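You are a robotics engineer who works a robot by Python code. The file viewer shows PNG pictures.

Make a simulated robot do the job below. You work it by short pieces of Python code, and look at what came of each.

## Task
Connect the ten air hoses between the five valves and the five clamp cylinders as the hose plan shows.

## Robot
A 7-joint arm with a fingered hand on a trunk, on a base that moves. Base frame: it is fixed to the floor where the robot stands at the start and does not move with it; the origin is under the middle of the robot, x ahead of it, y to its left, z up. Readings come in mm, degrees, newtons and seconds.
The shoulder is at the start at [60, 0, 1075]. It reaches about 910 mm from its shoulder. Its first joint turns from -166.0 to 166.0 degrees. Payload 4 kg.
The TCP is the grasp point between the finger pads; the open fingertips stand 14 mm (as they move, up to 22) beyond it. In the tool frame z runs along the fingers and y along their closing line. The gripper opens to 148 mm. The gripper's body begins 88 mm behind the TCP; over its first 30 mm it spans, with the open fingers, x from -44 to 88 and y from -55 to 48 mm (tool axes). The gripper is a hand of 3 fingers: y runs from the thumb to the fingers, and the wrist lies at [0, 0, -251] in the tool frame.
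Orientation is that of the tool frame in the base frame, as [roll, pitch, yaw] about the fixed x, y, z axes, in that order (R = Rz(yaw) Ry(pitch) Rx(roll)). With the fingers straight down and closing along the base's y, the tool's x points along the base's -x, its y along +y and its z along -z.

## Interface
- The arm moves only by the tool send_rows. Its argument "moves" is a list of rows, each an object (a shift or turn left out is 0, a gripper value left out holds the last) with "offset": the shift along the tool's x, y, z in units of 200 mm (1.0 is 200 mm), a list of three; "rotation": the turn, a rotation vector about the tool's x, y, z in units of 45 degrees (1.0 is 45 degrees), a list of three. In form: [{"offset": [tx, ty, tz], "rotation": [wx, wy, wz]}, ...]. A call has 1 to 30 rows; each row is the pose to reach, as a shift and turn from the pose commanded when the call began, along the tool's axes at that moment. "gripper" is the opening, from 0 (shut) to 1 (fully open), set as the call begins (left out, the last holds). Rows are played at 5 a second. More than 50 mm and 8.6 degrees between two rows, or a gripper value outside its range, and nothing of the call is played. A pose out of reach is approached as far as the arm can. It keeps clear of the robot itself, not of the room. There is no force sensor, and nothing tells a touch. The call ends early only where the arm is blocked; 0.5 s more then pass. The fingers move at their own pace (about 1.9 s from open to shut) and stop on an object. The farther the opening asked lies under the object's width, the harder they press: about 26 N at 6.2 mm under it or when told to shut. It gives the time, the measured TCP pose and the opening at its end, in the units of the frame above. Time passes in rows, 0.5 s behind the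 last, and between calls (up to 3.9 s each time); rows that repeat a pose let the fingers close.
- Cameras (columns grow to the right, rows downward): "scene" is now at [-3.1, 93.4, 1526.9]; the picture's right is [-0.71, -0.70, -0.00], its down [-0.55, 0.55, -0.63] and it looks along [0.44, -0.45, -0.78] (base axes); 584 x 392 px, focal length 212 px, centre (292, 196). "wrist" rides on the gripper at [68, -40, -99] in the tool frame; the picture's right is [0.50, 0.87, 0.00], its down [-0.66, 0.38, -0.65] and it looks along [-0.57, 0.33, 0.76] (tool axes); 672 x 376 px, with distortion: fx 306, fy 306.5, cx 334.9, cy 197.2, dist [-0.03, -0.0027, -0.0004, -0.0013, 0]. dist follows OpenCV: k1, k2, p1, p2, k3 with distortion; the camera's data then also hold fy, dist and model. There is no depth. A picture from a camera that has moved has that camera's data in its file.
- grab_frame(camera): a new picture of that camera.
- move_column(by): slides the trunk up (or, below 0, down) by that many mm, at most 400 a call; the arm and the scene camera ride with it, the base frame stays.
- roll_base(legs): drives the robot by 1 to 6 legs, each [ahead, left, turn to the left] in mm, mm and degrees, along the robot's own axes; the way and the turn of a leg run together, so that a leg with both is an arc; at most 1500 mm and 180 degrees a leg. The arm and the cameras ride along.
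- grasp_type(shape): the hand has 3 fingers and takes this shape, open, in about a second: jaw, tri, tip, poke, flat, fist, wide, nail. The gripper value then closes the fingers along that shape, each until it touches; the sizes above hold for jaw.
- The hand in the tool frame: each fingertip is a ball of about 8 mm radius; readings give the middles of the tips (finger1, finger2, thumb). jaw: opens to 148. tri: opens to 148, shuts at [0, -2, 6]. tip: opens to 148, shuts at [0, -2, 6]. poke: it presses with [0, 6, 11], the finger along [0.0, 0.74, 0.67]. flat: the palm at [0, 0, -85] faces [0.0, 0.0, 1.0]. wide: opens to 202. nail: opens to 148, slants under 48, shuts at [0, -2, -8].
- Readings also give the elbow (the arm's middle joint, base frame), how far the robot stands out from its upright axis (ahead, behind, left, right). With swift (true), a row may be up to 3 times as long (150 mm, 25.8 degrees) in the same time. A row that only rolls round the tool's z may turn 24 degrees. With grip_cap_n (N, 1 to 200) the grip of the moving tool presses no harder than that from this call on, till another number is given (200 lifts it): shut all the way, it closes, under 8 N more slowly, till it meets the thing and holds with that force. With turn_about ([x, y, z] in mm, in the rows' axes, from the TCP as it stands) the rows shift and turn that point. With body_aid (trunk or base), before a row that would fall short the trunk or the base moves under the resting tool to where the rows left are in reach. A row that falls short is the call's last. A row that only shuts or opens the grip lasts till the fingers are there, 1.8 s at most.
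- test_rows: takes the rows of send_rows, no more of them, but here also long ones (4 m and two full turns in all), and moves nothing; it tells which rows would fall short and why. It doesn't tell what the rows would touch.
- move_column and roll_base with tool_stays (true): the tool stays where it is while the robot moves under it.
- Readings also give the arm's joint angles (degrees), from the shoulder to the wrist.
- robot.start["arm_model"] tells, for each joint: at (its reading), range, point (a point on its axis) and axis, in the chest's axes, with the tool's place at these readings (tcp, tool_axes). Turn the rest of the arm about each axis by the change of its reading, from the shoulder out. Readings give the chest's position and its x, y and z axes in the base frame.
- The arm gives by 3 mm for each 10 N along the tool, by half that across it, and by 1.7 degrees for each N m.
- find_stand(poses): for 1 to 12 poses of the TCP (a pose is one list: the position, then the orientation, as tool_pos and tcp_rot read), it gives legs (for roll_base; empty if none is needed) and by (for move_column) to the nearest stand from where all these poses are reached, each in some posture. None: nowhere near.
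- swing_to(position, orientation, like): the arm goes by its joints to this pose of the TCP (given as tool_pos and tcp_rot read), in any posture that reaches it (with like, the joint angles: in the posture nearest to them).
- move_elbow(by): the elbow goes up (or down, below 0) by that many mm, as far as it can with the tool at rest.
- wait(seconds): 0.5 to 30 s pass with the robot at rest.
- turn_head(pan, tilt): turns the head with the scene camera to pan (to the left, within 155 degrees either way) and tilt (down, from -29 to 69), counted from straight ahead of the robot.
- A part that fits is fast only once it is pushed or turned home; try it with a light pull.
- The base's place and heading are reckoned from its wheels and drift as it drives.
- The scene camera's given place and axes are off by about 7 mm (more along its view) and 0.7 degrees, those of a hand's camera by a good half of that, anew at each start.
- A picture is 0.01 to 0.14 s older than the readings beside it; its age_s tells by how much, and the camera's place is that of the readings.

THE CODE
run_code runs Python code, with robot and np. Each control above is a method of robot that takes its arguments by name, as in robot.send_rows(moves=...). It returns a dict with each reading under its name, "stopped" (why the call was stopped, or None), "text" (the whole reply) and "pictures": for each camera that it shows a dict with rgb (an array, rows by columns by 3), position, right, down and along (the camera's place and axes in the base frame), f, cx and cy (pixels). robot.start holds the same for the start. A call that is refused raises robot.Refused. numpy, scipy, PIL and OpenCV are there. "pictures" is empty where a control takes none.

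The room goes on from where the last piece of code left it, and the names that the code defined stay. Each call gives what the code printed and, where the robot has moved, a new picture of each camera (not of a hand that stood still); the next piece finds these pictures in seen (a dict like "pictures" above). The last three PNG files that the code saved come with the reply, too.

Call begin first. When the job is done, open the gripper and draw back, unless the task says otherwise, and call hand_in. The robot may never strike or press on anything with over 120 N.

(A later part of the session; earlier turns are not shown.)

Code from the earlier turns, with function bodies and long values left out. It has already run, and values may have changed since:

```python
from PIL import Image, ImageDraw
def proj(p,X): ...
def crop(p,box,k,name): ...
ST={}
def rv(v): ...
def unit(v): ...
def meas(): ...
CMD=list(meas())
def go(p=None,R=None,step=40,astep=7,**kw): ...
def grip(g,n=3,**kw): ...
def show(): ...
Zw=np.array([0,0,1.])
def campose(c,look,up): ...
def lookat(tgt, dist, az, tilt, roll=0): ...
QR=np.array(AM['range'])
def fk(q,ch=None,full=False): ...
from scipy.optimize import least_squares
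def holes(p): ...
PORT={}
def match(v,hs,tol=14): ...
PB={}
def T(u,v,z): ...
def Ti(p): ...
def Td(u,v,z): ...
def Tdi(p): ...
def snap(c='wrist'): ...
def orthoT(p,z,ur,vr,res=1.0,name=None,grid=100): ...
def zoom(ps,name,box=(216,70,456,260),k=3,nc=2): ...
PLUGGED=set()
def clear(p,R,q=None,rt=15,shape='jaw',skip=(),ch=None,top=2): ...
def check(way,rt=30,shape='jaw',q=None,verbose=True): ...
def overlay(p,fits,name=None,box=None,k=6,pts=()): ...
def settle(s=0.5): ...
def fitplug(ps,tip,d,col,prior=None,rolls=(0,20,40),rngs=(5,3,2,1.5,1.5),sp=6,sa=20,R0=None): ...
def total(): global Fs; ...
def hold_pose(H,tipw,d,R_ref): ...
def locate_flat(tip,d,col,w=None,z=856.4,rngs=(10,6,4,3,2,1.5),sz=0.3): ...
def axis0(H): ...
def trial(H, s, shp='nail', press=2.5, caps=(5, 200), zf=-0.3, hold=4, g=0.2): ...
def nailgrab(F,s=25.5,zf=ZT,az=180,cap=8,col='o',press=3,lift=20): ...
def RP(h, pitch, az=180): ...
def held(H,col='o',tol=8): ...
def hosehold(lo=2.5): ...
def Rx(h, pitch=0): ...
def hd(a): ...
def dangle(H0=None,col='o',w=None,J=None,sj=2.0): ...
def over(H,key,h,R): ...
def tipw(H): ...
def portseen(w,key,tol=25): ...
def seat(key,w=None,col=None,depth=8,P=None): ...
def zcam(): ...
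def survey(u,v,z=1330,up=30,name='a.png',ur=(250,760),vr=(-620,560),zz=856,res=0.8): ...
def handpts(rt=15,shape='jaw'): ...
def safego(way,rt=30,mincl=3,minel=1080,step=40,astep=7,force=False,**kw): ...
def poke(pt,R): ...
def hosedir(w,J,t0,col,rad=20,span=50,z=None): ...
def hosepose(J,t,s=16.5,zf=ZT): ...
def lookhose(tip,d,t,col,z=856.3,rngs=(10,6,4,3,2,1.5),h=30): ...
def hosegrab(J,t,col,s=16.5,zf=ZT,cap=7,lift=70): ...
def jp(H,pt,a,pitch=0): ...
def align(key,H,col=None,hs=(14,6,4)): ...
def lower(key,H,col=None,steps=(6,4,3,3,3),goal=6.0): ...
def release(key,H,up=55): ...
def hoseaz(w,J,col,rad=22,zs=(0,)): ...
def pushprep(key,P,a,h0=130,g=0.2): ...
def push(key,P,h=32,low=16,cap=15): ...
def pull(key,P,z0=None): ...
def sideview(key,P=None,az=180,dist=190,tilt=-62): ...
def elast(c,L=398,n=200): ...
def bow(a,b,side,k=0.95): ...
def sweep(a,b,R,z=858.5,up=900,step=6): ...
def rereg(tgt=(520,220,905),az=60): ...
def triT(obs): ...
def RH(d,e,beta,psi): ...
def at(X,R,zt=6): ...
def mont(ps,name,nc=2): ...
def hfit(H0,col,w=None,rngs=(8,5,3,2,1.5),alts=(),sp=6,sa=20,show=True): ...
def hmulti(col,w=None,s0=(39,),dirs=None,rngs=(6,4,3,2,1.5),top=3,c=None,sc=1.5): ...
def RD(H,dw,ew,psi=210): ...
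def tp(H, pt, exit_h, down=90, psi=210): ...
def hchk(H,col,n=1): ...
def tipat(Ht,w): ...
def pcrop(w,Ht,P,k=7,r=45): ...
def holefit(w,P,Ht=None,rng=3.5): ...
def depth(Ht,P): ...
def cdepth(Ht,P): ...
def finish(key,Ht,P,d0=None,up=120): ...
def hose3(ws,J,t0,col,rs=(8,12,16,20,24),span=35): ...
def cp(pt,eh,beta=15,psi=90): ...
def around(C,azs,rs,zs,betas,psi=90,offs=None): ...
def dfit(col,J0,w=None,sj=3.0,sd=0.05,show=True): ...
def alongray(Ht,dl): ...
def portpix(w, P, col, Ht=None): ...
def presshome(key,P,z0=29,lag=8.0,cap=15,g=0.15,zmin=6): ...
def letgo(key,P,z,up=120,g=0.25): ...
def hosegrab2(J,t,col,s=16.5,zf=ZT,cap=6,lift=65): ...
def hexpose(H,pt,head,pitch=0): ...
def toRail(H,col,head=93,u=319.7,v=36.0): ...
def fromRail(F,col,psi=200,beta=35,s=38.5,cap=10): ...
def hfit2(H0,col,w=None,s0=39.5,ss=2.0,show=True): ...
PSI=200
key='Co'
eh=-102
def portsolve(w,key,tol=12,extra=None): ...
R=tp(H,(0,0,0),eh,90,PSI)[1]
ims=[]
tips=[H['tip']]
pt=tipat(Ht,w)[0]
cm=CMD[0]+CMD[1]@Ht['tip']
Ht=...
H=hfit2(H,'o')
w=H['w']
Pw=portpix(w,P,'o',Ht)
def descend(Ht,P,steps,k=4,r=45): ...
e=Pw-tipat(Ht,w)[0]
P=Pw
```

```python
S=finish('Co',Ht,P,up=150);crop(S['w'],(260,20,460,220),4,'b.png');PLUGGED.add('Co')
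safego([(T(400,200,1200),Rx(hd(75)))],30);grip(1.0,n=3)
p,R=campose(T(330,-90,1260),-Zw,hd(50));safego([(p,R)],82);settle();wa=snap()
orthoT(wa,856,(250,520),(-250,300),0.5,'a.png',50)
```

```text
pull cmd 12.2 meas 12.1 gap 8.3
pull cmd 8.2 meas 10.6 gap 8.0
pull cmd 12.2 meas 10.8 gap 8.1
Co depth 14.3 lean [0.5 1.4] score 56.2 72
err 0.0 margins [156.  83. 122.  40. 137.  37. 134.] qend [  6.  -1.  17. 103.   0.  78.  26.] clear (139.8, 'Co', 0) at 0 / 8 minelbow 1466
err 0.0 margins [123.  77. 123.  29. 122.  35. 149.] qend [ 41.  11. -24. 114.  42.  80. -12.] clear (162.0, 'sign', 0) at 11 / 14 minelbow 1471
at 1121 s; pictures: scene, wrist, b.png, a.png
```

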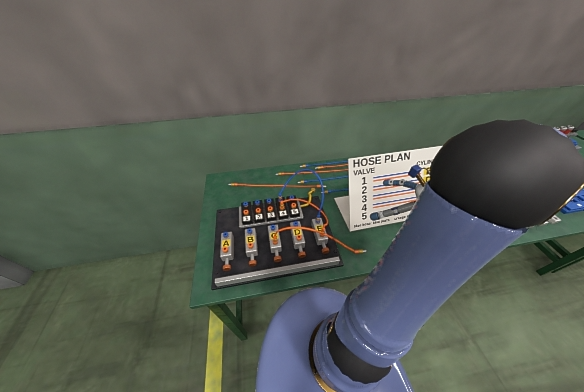

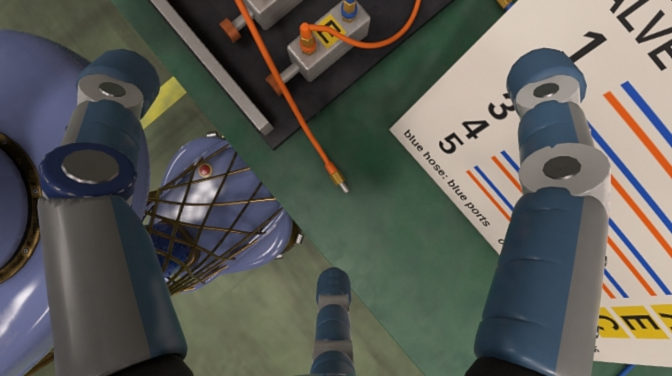

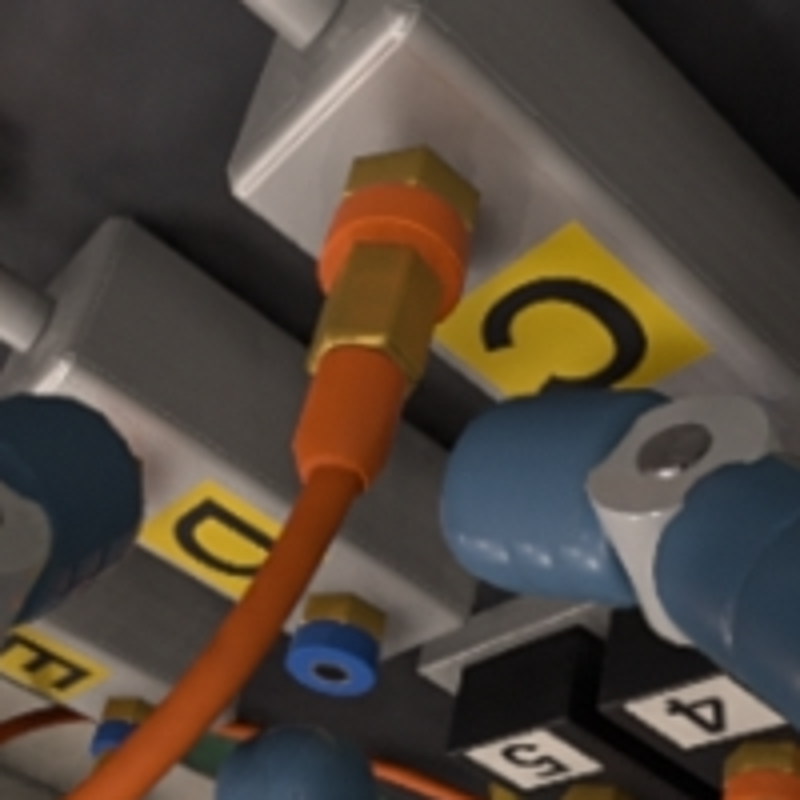

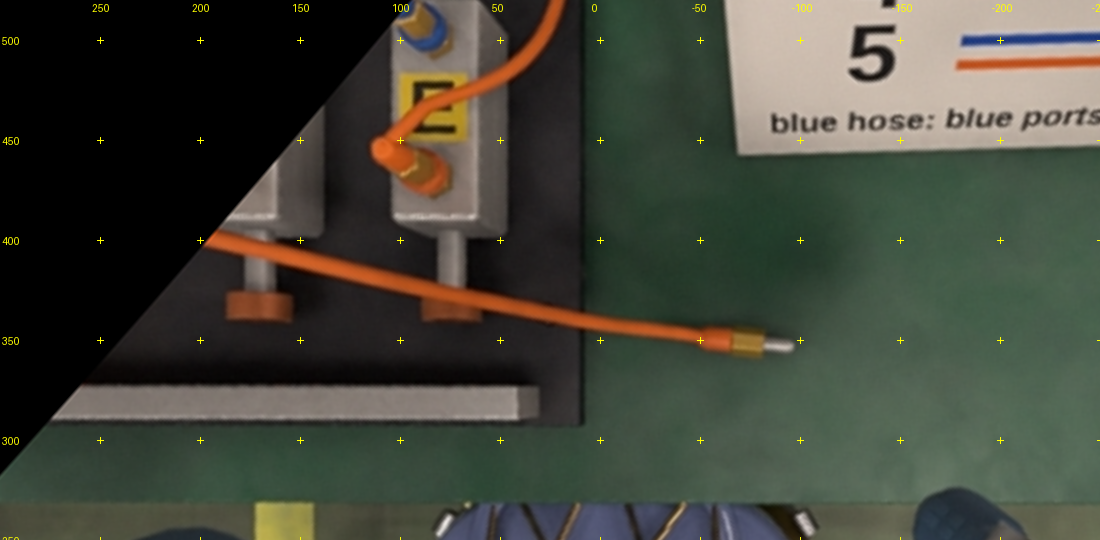

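```python
Jt=T(351,-51,857)
for az,tl,ro in ((0,55,0),(180,-55,0),(-20,55,0),(160,-55,0),(200,-55,0)):
    p,R=lookat(Jt+[0,0,15],230,az,tl);print(az,tl);check([(p+[0,0,60],R),(p,R)],82)
```

```text
0 55
err 13.0 margins [ 83.  41. 119.   1.  79.   6.  76.] qend [ 81.  77. -12. 139.  85. 108. -96.] clear (-3.7, 'table', 12) at 17 / 18 minelbow 1187
180 -55
err 45.0 margins [120.  84. 123.   1. 106.  35.   6.] qend [  44.   12.   -7.  146.   58.   15. -166.] clear (64.8, 'table', 24) at 30 / 31 minelbow 1468
-20 55
err 86.2 margins [ 76.  25. 117.   1.  67.   1.  50.] qend [  88.   93.   -3.  146.   93.  114. -121.] clear (-3.7, 'table', 12) at 20 / 21 minelbow 1096
160 -55
err 105.5 margins [124.  78. 123.   1. 103.  36.  32.] qend [  36.    7.   -4.  146.   61.    6. -140.] clear (48.4, 'rail', 0) at 26 / 27 minelbow 1471
200 -55
err 0.1 margins [107.  91. 123.   5. 123.  35.   1.] qend [  57.   17.    2.  142.   38.   22. -171.] clear (51.4, 'table', 24) at 33 / 34 minelbow 1457
at 1121 s; pictures: none, as the robot has not moved
```

```python
p,R=lookat(Jt+[0,0,10],260,180,38);safego([(p+[0,0,60],R),(p,R)],82) if False else None
ws=[wa]
for az,tl in ((0,-35),(0,22)):
    p,R=lookat(Jt+[0,0,10],290,az,tl);e=check([(p,R)],82)
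    if e[0]<2 and e[2]>15 and e[1]>3: safego([(p,R)],82);settle();ws.append(snap())
F=fitplug(ws,T(347,-97,856),unit(Td(-8,-100,0)),'o',rngs=(8,5,3,2,1.5));J=F['tip']-43.5*F['d'];print(Ti(F['tip']),Tdi(F['d']*100),F['score'],F['n'],'J',Ti(J))
t=hose3(ws,J,unit(Td(-10,-90,-40)),'o',rs=(8,12,16,20,24,28));t2=hose3(ws,J,unit(Td(-10,-90,-40)),'o',rs=(30,40,50,60))
mont([overlay(w_,[F],k=4,pts=[J,J-24*t]) for w_ in ws],'a.png',3)
```

```text
err 0.0 margins [126.  93. 122.  26. 123.  40.  93.] qend [  5.  23. -25. 113.  18.  41.  79.] clear (20.1, 'sign', 0) at 12 / 13 minelbow 1443
err 0.0 margins [126.  93. 122.  26. 123.  40.  93.] qend [  5.  23. -25. 113.  18.  41.  79.] clear (20.1, 'sign', 0) at 12 / 13 minelbow 1443
err 126.3 margins [103.  88. 125.   1.  64.  48.  97.] qend [ 61.  14. -22. 146.  95.  67. -54.] clear (33.7, 'sign', 0) at 0 / 12 minelbow 1456
[347.6 -95.5 855.1] [ -7.9 -99.7   2. ] 71.9 86 J [351.1 -52.2 854.2]
t [ -9.7 -66.4 -74.2] score 0.96 spread 5.0
t [ -6.7 -68.  -73. ] score 0.97 spread 2.0
at 1123 s; pictures: scene, wrist, a.png
```

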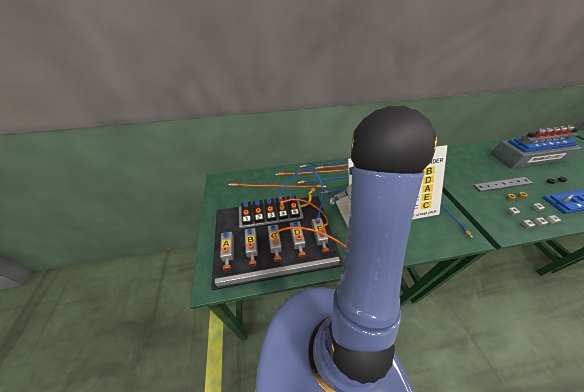

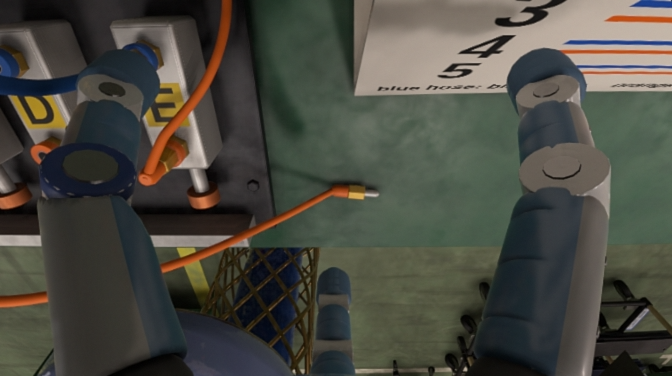

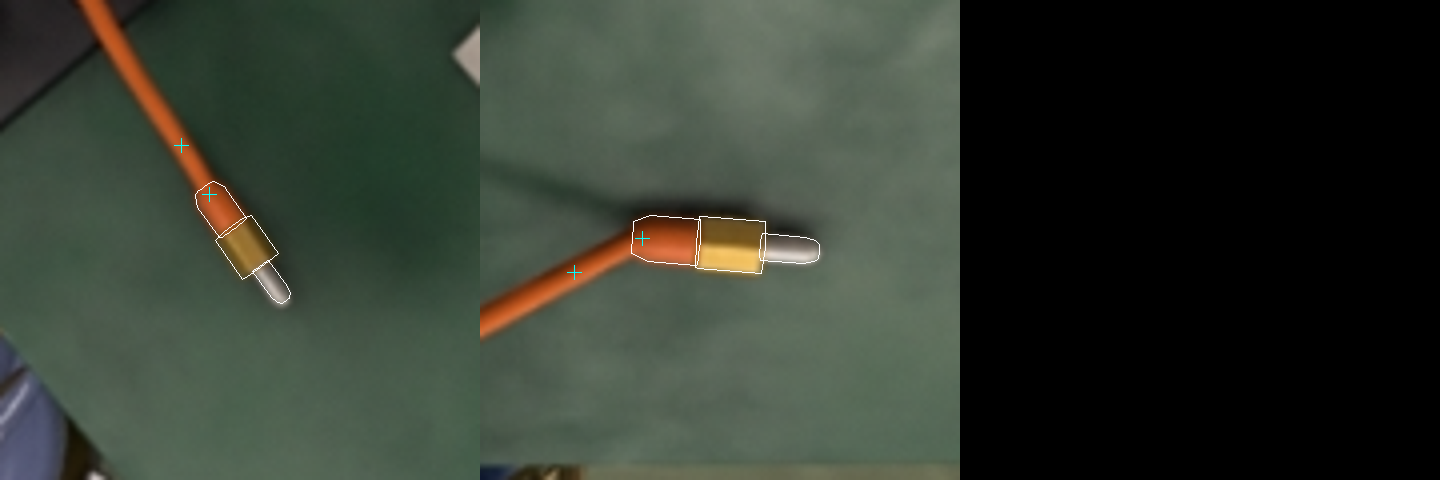

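```python
def cagegrab(Jp,t,col,psi,F=None,beta=20,s=17,hi=170):
    G=Jp-s*t;R=RH(t,-Zw,beta,psi);ex=unit(t*[1,1,0])
    safego([at(G+[0,0,hi]+50*ex,R)],82);grip(0.22,n=4)
    safego([at(G+[0,0,45]+28*ex,R)],26,step=20);settle();wc=snap()
    if F is not None:
        F1=fitplug([wc],F['tip'],F['d'],col,prior=lambda t_,d_:[(t_[2]-F['tip'][2])/1.5,(d_[2]-F['d'][2])/0.03],rngs=(6,4,3,2,1.5),sp=5)
        print('refit',Tdi(F1['tip']-F['tip']),F1['score'])
        if F1['score']>30: G=G+(F1['tip']-43.5*F1['d'])-(F['tip']-43.5*F['d'])
    safego([at(G+[0,0,16]+10*ex,R),at(G,R)],26,step=6);settle();w5=snap()
    print(grip(0,n=6,grip_cap_n=12));w6=snap()
    go(CMD[0]+[0,0,25],step=5);w7=snap()
    go(CMD[0]+[0,0,40]-10*ex,step=6);settle(1);w8=snap();print(ST['finger_gap'],ST['fingertips'])
    zoom([w5,w6,w7,w8],'a.png',(240,40,440,280),2.2,4)
go(CMD[0]+Td(-40,-40,40),step=15)
t=unit(t+t2);J[2]=855.3;cagegrab(J,t,'o',210,F)
```

```text
err 0.0 margins [147.  93. 106.  19. 139.  71.  20.] qend [-17.   9. -41. 128. -25.  41. 152.] clear (82.6, 'sign', 24) at 2 / 9 minelbow 1464
err 0.0 margins [148.  88. 107.  13. 140.  78.  15.] qend [-14.  30. -35. 134. -19.  18. 157.] clear (49.5, 'table', 12) at 5 / 6 minelbow 1426
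refit [-2.7 -1.2 -0.3] 34.0
err 0.0 margins [146.  79. 110.  13. 153. 100.  16.] qend [-18.  39. -35. 134.  -9.  11. 156.] clear (3.8, 'table', 12) at 2 / 3 minelbow 1392
(0.5, [[4.9, 4.3, 7.3], [-7.0, 5.0, 6.9], [0.0, -9.0, 6.6]])
0.5 [[4.9, 4.3, 7.3], [-7.0, 5.0, 6.9], [0.0, -9.0, 6.6]]
at 1142 s; pictures: scene, wrist, a.png
```

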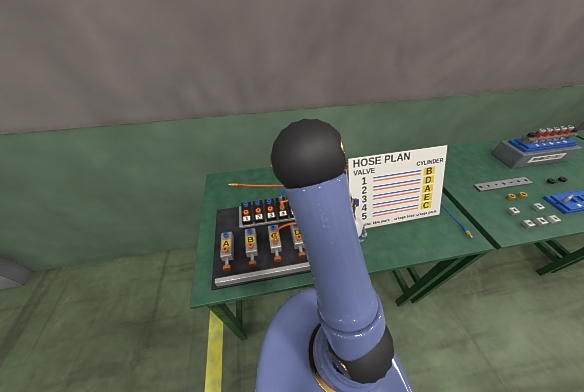

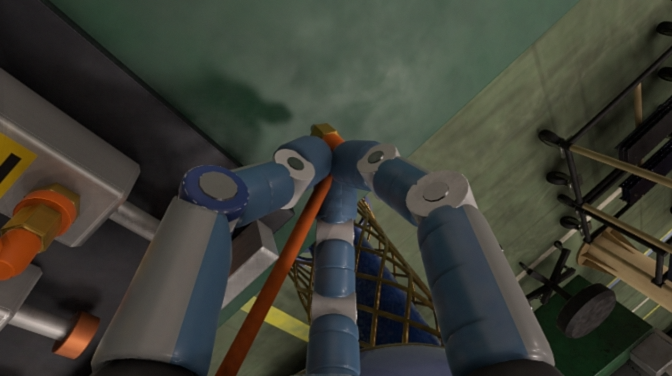

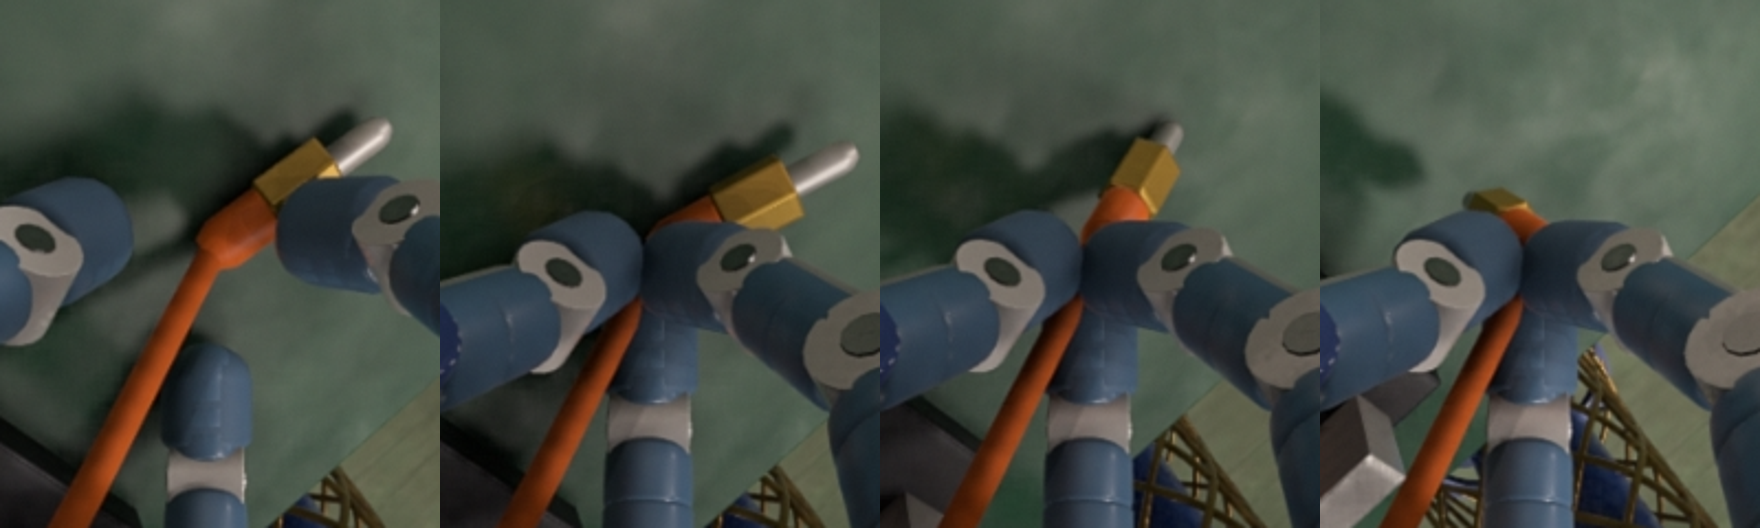

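```python
def cq(pt,C,beta,psi=180,off=20):
    eh=np.degrees(np.arctan2(C[1]-pt[1],C[0]-pt[0]));return cp(pt,eh+off,beta,psi)
C=PB['Co'];key='5o';X=PB[key]
way=[cq((355,-25,990),C,0,210,0),cq((375,40,1060),C,15,200,10),cq((430,105,1095),C,28),cq((500,128,1095),C,28),cq((560,145,1060),C,20),cq((X[0],X[1],1015),C,15)]
safego(way[:3],12,step=14,astep=4);w1=snap();print(ST['fingertips'])
safego(way[3:],12,step=14,astep=4);settle(5);w2=snap();mont([w1,w2],'a.png');print(ST['fingertips']);show()
```

```text
err 0.0 margins [139.  92. 103.  13. 135.  31.  27.] qend [ -4.  22. -27. 100.  29.  84. 124.] clear (56.1, 'Eo', 31) at 0 / 13 minelbow 1445
[[4.9, 4.3, 7.3], [-7.1, 6.0, 8.4], [0.0, -9.0, 6.6]]
err 0.0 margins [155.  69. 120.  51. 136.  17.  51.] qend [ -9.  49. -17.  63.  15.  85.  95.] clear (65.3, '4o', 24) at 13 / 14 minelbow 1342
[[4.9, 4.3, 7.3], [-7.6, 6.2, 7.6], [0.0, -9.0, 6.6]]
pos [598.4, -53.5, 1021.0] rot [179.7, 14.9, -31.8] q [-9.0, 49.2, -17.5, 62.8, 15.1, 84.8, 94.7] elb [365.2, 49.4, 1341.8] gap 0.5 chest [39.3, 128.1, 1148.3] t 1159.4
at 1159 s; pictures: scene, wrist, a.png
```

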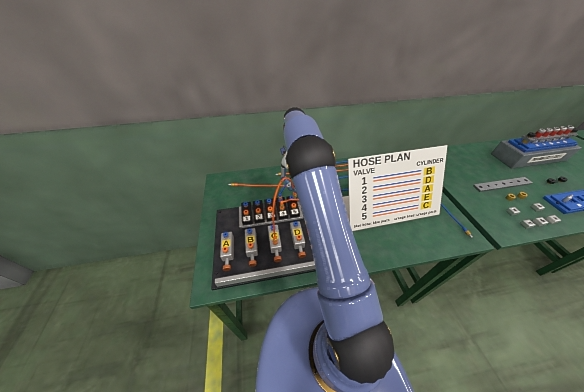

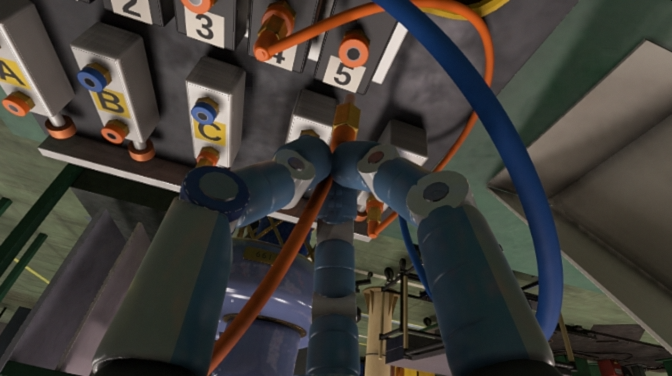

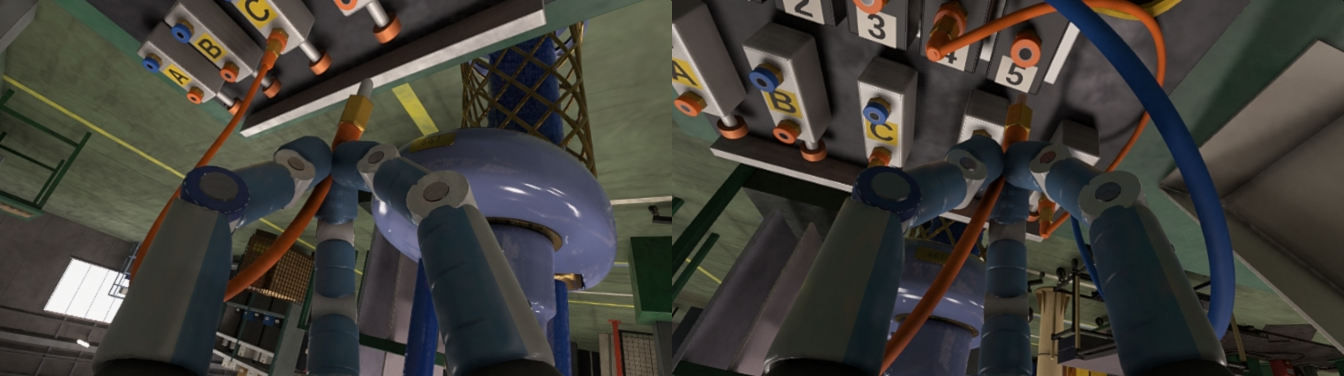

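```python
J0=np.array([0,0,25.]);D=dfit('o',J0,sj=2.5);w=D['w'];P=portsolve(w,key);print(Tdi(P-tipw(D)[0]));ims=[D['img']]
e=P-tipw(D)[0];go(CMD[0]+e+[0,0,15],step=4);settle(4);Ds=[]
for i in range(3):
    D=dfit('o',J0,sj=2.5);Ds.append(D);settle(0.6)
w=D['w'];Ht=dict(tip=np.mean([d['tip'] for d in Ds],0),d=D['g']);P=portsolve(w,key);print(Tdi(P-tipat(Ht,w)[0]))
mont(ims+[D['img'],pcrop(w,Ht,P,5)],'a.png',3)
```

```text
dangle tip [13.   3.1 66.3] J [-0.   3.4 22.1] off [ 1.6 -0.2] score 39.1 52 sd [0.5 0.4 1.4]
solve n 3 True d [-0.2 -2.7  0.4] rot [ 0.1 -0.  -0.1] rms 0.1
[  2.6   3.1 -39.7]
dangle tip [12.6  4.1 66.9] J [-0.5  3.5 22.8] off [ 1.4 -1.3] score 43.9 59 sd [0.5 0.4 1.3]
dangle tip [13.2  2.6 65.2] J [ 0.3  3.3 21. ] off [1.6 0.3] score 43.9 57 sd [0.5 0.3 1.2]
dangle tip [13.2  2.8 65.8] J [-0.1  3.5 21.7] off [1.9 0.2] score 38.7 51 sd [0.5 0.4 1.3]
solve n 4 True d [-0.4 -1.6 -0.1] rot [ 0. -0. -0.] rms 0.1
[  0.7  -0.8 -14.7]
at 1167 s; pictures: scene, wrist, a.png
```

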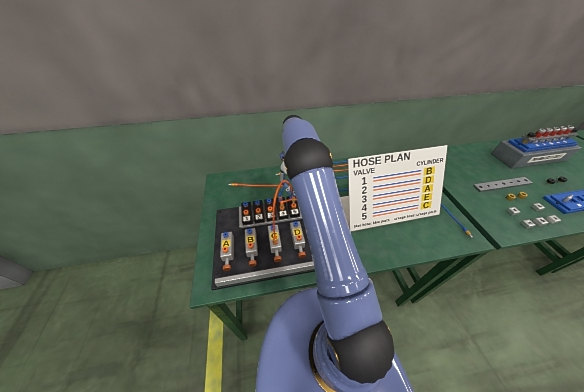

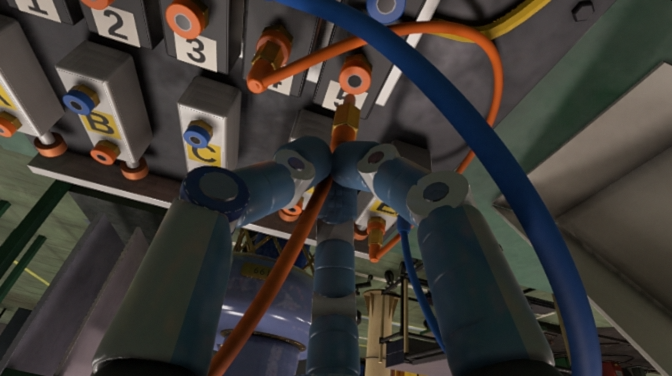

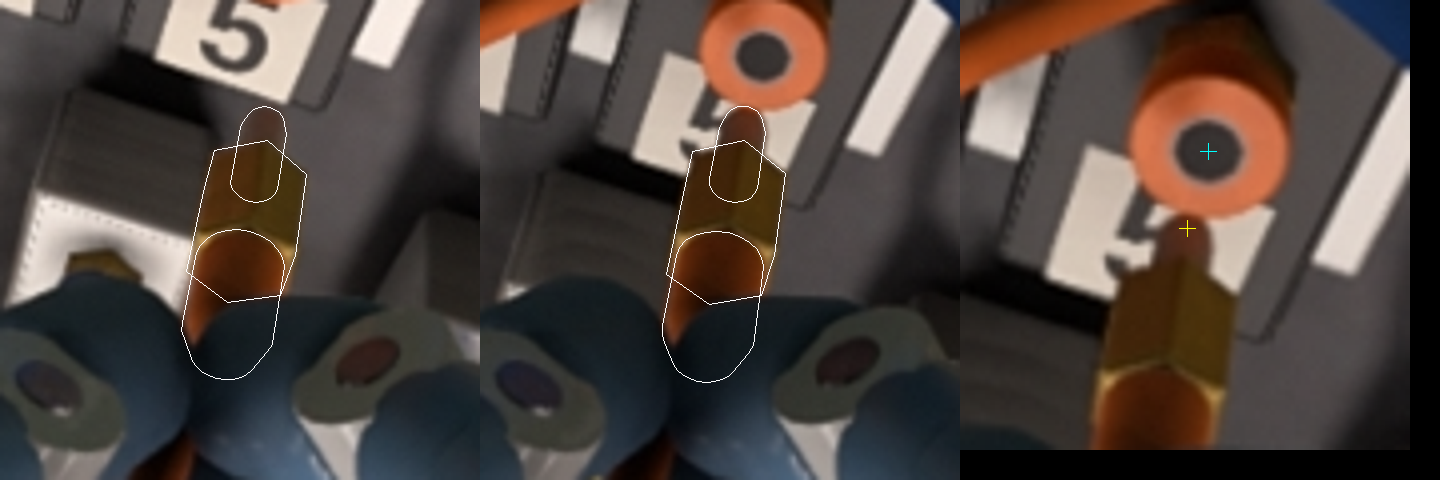

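```python
Ht=alongray(Ht,1.0);e=P-tipat(Ht,w)[0];go(CMD[0]+e+[0,0,6],step=2);settle(3)
w=snap();P=portsolve(w,key);Pw=portpix(w,P,'o',Ht);P=Pw if Pw is not None else P;e=P-tipat(Ht,w)[0];print(Tdi(e))
go(CMD[0]+[0.8*e[0],0.8*e[1],0],step=1);settle(3)
descend(Ht,P,(2,2,1.5,1.5,1.5))
```

```text
solve n 4 False d [-0.3 -1.5 -0.5] rot [ 0.1  0.  -0.1] rms 0.1
hole [0.3 0.1 0. ] contrast 65 n 22
[ 0.3  0.3 -6.3]
cmd -4.2 meas -5.4 lag [-0.8 -0.8  1.3] gap 0.5
cmd -2.2 meas -3.6 lag [-0.  -1.4  1.5] gap 0.5
cmd -0.7 meas -2.2 lag [0.4 0.3 1.6] gap 0.5
cmd 0.8 meas 0.6 lag [ 0.1 -1.4  0.3] gap 0.5
cmd 2.3 meas 0.7 lag [ 0.2 -1.5  1.7] gap 0.5
at 1178 s; pictures: scene, wrist, a.png
```

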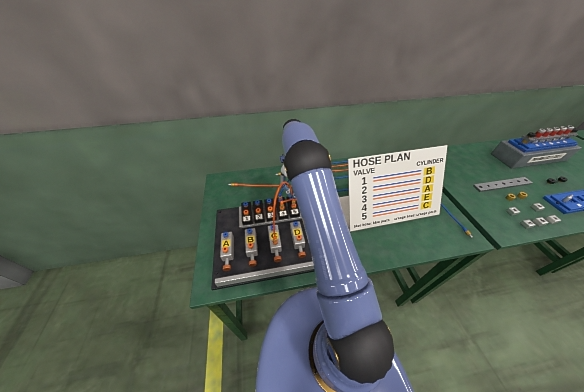

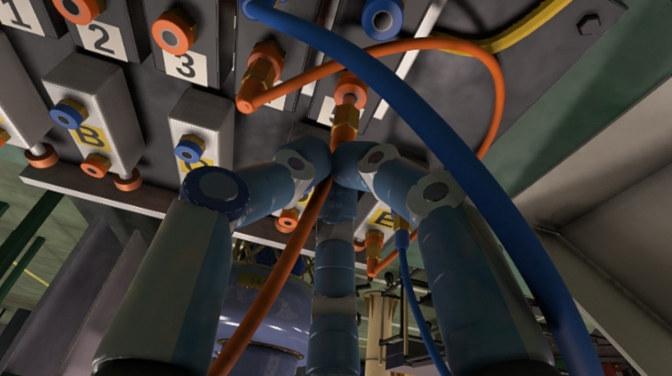

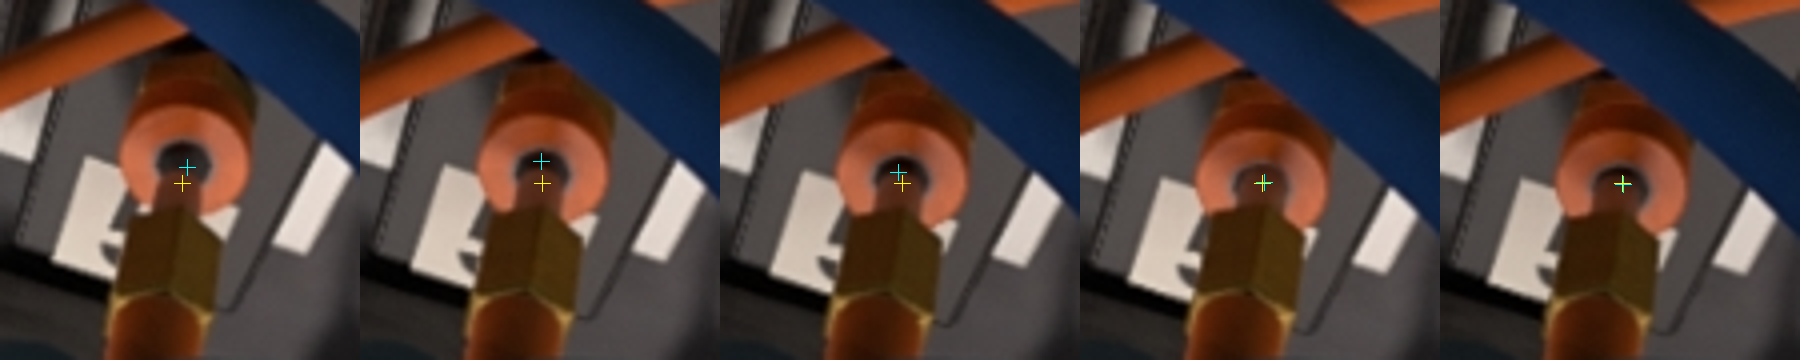

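```python
descend(Ht,P,(2,2,2,2))
R=CMD[1]
for z_ in (29,21): print(clear(at(P+[0,0,z_],R)[0],R,None,20 if z_>25 else 12,'jaw',skip=(key,),top=3))
```

```text
cmd 4.3 meas 3.9 lag [-0.3 -0.6  0.5] gap 0.5
cmd 6.3 meas 3.5 lag [-0.3 -0.6  2.9] gap 0.5
cmd 8.3 meas 5.2 lag [-0.  -0.4  3.2] gap 0.5
cmd 10.3 meas 8.3 lag [-0.6 -1.   2.1] gap 0.5
[(10.6, '4o', 26), (23.5, '4b', 29), (26.5, '5b', 0)]
[(11.9, '4o', 27), (21.2, '4b', 30), (24.4, 'valves', 0)]
at 1182 s; pictures: scene, wrist, a.png
```

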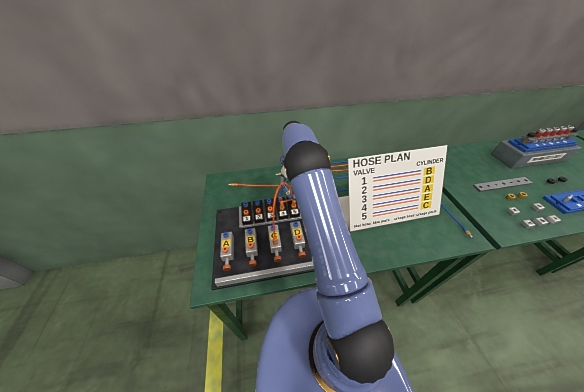

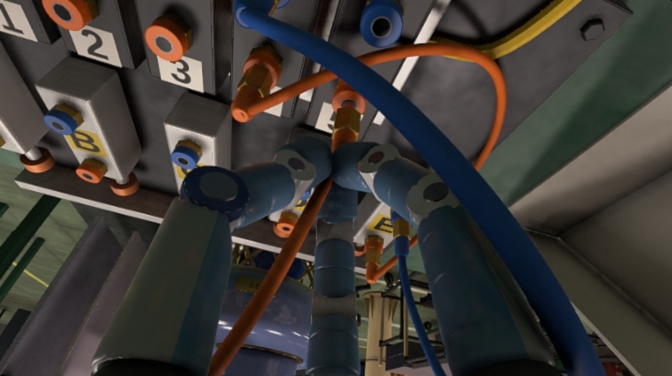

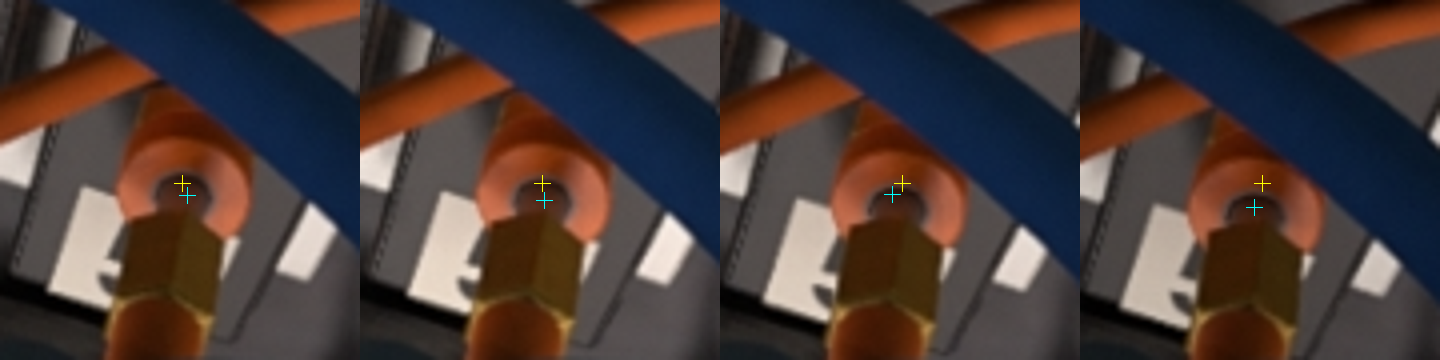

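```python
def inport(key,P,w=None,dp=6):
    w=snap() if w is None else w;best=None
    for d0 in (dp-3,dp,dp+3):
        def pr(t,d):
            m=t+d*(P[2]-t[2])/d[2];return np.r_[(m-P)[:2]/0.4]
        F=fitplug([w],P-[0,0,d0],-Zw,key[1],prior=pr,rngs=(6,4,3,2,1.5),sp=10,sa=15)
        if F and (best is None or F['score']>best['score']): best=F
    F=best;F['depth']=P[2]-F['tip'][2];F['img']=overlay(w,[F],k=4,pts=[P]);print('depth %.1f'%F['depth'],'lean(top)',-Tdi(F['d'])[:2]*57,'score',F['score'],F['n']);return F
w=snap();Pn=portsolve(w,key);Pw=portpix(w,Pn,'o',Ht);F=inport(key,Pw if Pw is not None else Pn,w);Image.fromarray(F['img']).save('a.png')
```

```text
solve n 4 False d [-1.4 -1.8 -0.2] rot [ 0.1 -0.  -0.1] rms 0.1
hole hidden
depth 4.0 lean(top) [0.1 0.7] score 37.0 48
at 1182 s; pictures: a.png
```

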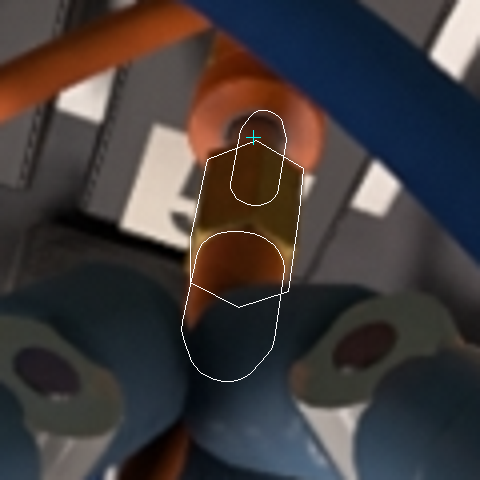

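```python
Ht2=alongray(Ht,-4.0);dl=CMD[1]@(Ht['tip']-Ht2['tip']);print(Tdi(dl));Ht=Ht2
go(CMD[0]+[dl[0],dl[1],0],step=1);descend(Ht,P,(0.5,1.5,1.5))
w=snap();Pn=portsolve(w,key);F=inport(key,Pn,w);Image.fromarray(F['img']).save('b.png')
```

```text
[-2.3 -0.4 -3.2]
cmd 7.6 meas 6.2 lag [ 0.1 -1.6  1.4] gap 0.5
cmd 9.1 meas 7.1 lag [-1.  -0.3  2. ] gap 0.5
cmd 10.6 meas 5.8 lag [ 0.2 -0.6  4.8] gap 0.5
solve n 4 False d [ 0.  -1.3  0.1] rot [0.1 0.  0. ] rms 0.1
depth 7.4 lean(top) [-3.8 -1.1] score 38.5 51
at 1184 s; pictures: scene, wrist, a.png, b.png
```

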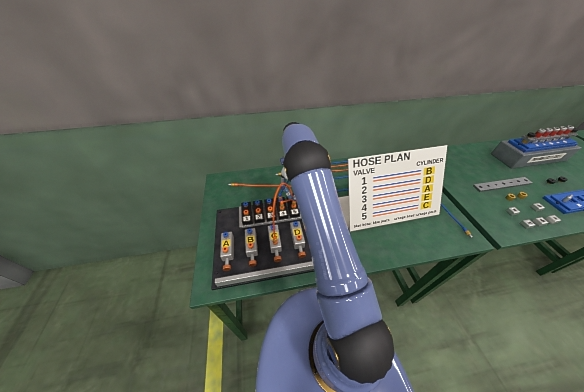

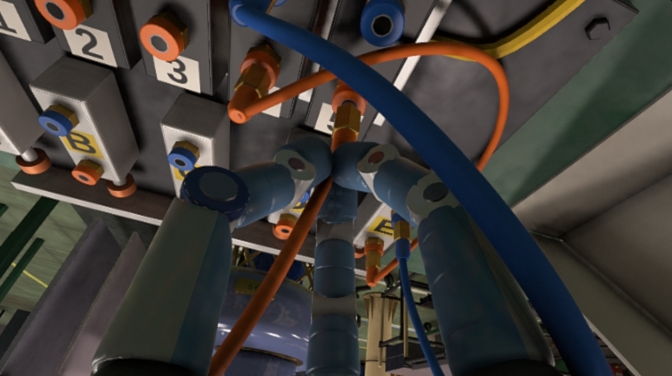

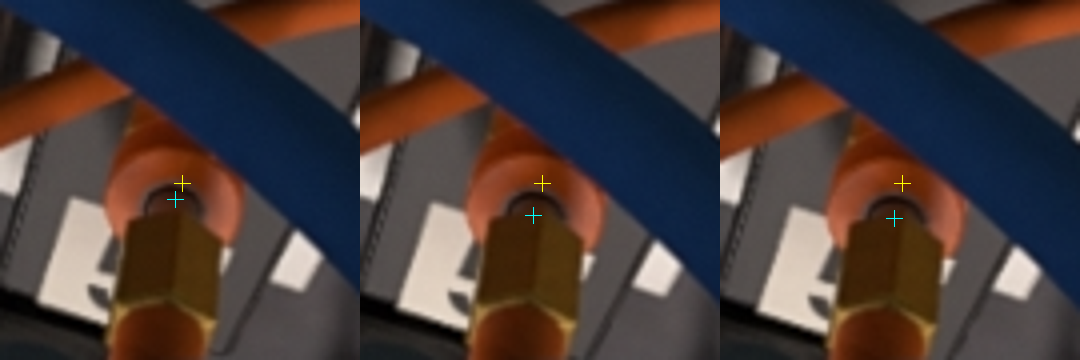

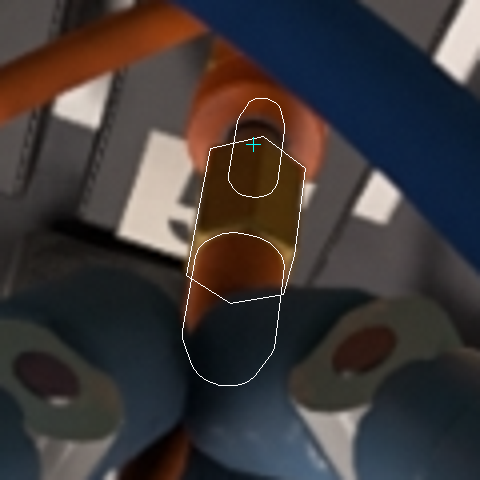

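```python
go(CMD[0]+[0,0,2],step=2)
P=(P+Pn)/2
z=presshome('5o',P,z0=30,g=0.11)
```

```text
[(12.6, '4o', 27), (22.8, '4b', 29)] [(11.1, '4o', 26), (24.4, '4b', 29)]
(8.5, [[9.8, 6.0, 5.2], [-9.8, 6.7, 4.8], [0.0, -11.3, 6.3]])
cmd 27.0 meas 30.7 lat [ 1.  -1.9] gap 8.6
cmd 24.0 meas 30.0 lat [ 0.9 -0.5] gap 9.4
cmd 21.0 meas 26.7 lat [ 1.7 -0.5] gap 9.7
cmd 18.0 meas 23.0 lat [ 1.5 -0.6] gap 9.6
cmd 15.0 meas 22.7 lat [ 1.3 -0.7] gap 9.7
at 1193 s; pictures: scene, wrist, a.png
```

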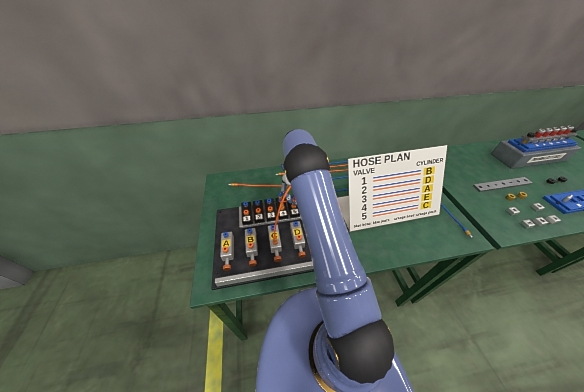

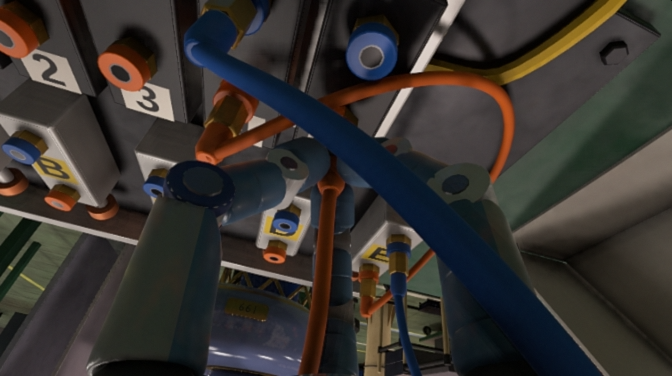

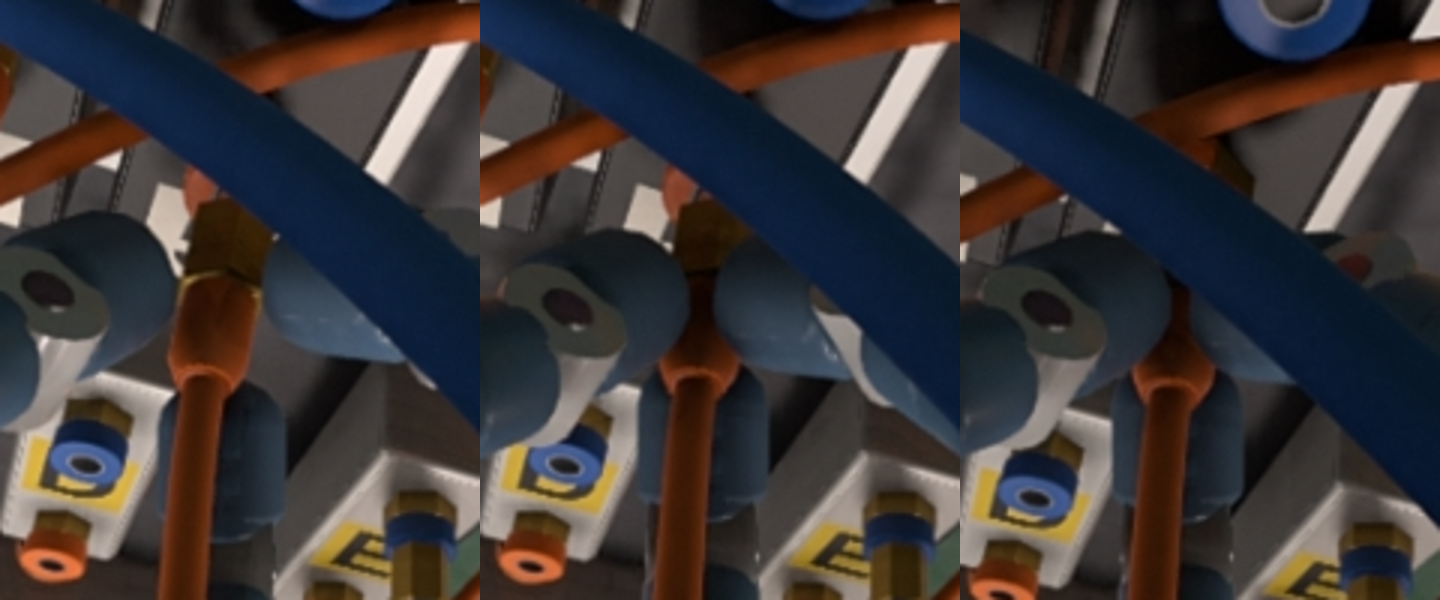

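```python
S=letgo('5o',P,z+0.3,up=200);crop(S['w'],(240,20,440,220),4,'b.png')
crop(snap('scene'),(200,120,440,320),5,'a.png')
```

```text
pull cmd 23.5 meas 23.2 gap 9.6
pull cmd 27.5 meas 24.2 gap 9.1
pull cmd 23.5 meas 23.7 gap 9.3
5o depth 11.3 lean [-2.   1.5] score 42.0 52
at 1202 s; pictures: scene, wrist, b.png, a.png
```

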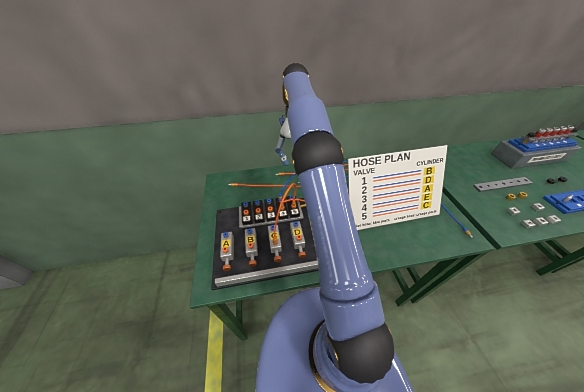

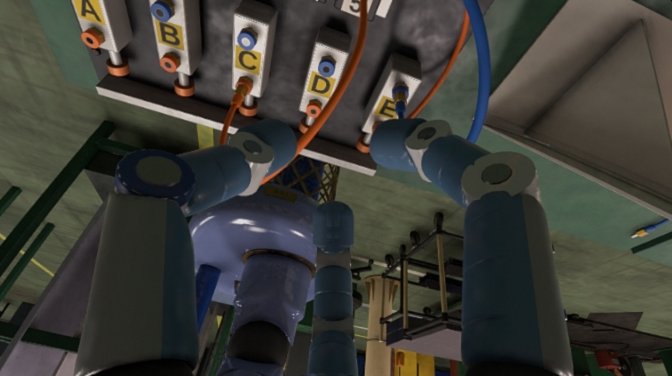

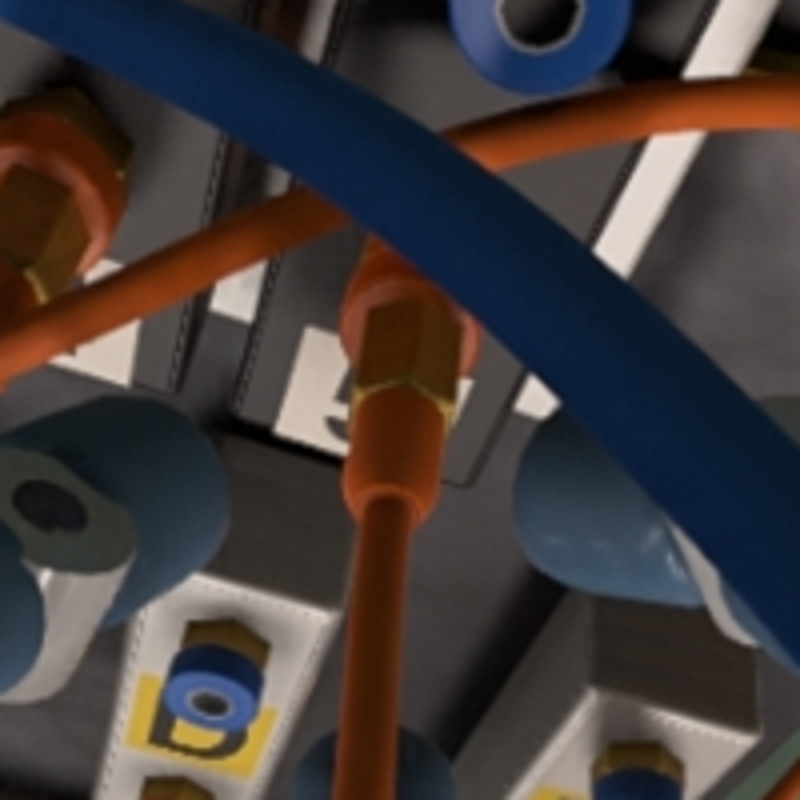

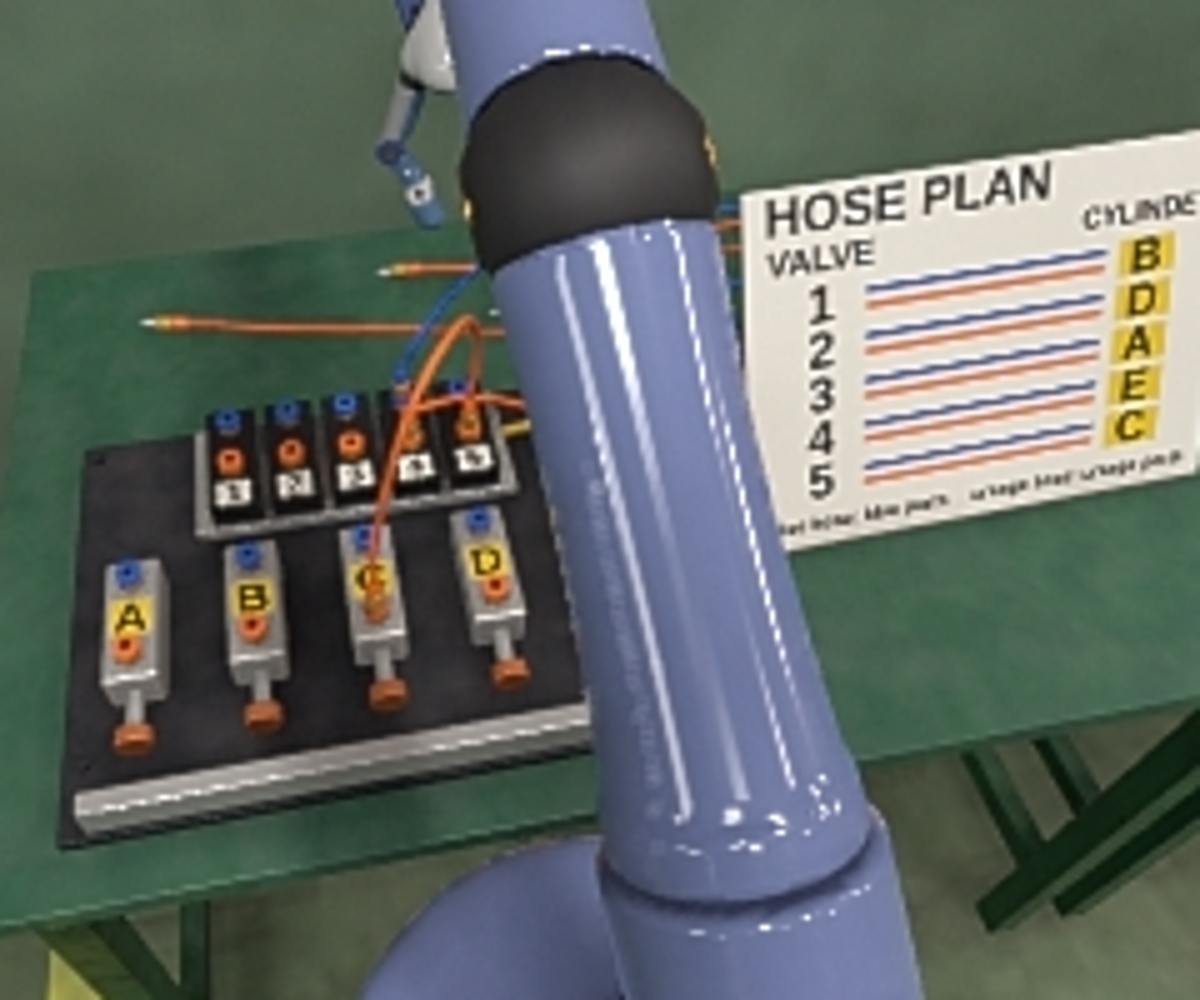

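```python
print(QR.tolist(),'shoulder',Ti(fk(np.array(ST['joint angles']),None,True)[2][1]))
safego([(T(520,250,1230),Rx(hd(40)))],30);grip(1.0,n=3);vs=[]
for tg,az,tl,ds in (((760,150,856),0,25,520),((560,160,950),0,35,400)):
    p,R=lookat(T(*tg),ds,az,tl);e=check([(p,R)],82)
    if e[0]<2 and e[2]>15 and e[1]>3: safego([(p,R)],82);settle();vs.append(snap())
orthoT(vs[0],856,(600,930),(-330,560),0.6,'a.png',50);crop(vs[-1],(0,0,672,376),2,'b.png')
```

```text
[[-164.0, 164.0], [-84.0, 118.0], [-147.0, 147.0], [2.0, 147.0], [-164.0, 164.0], [-115.0, 115.0], [-172.0, 172.0]] shoulder [  51.9  130.4 1148.4]
err 0.0 margins [144.  74. 130.  47. 151.  13.  78.] qend [-20.  22.  -9.  69.   3.  90.  62.] clear (174.5, 'sign', 7) at 0 / 11 minelbow 1369
err 0.0 margins [ 54.  80.  43.  20. 121.  30.  71.] qend [-110.   -4. -104.  127.   28.  -15.   92.] clear (179.3, 'sign', 0) at 18 / 19 minelbow 1454
err 0.0 margins [ 54.  80.  43.  20. 121.  30.  71.] qend [-110.   -4. -104.  127.   28.  -15.   92.] clear (179.3, 'sign', 0) at 18 / 19 minelbow 1454
err 255.7 margins [ 86.  31.  77.   1. 110.  69.  83.] qend [-47. -53. -26. 146.  54. -44.  60.] clear (158.4, 'Co', 12) at 7 / 8 minelbow 1375
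at 1211 s; pictures: scene, wrist, a.png, b.png
```

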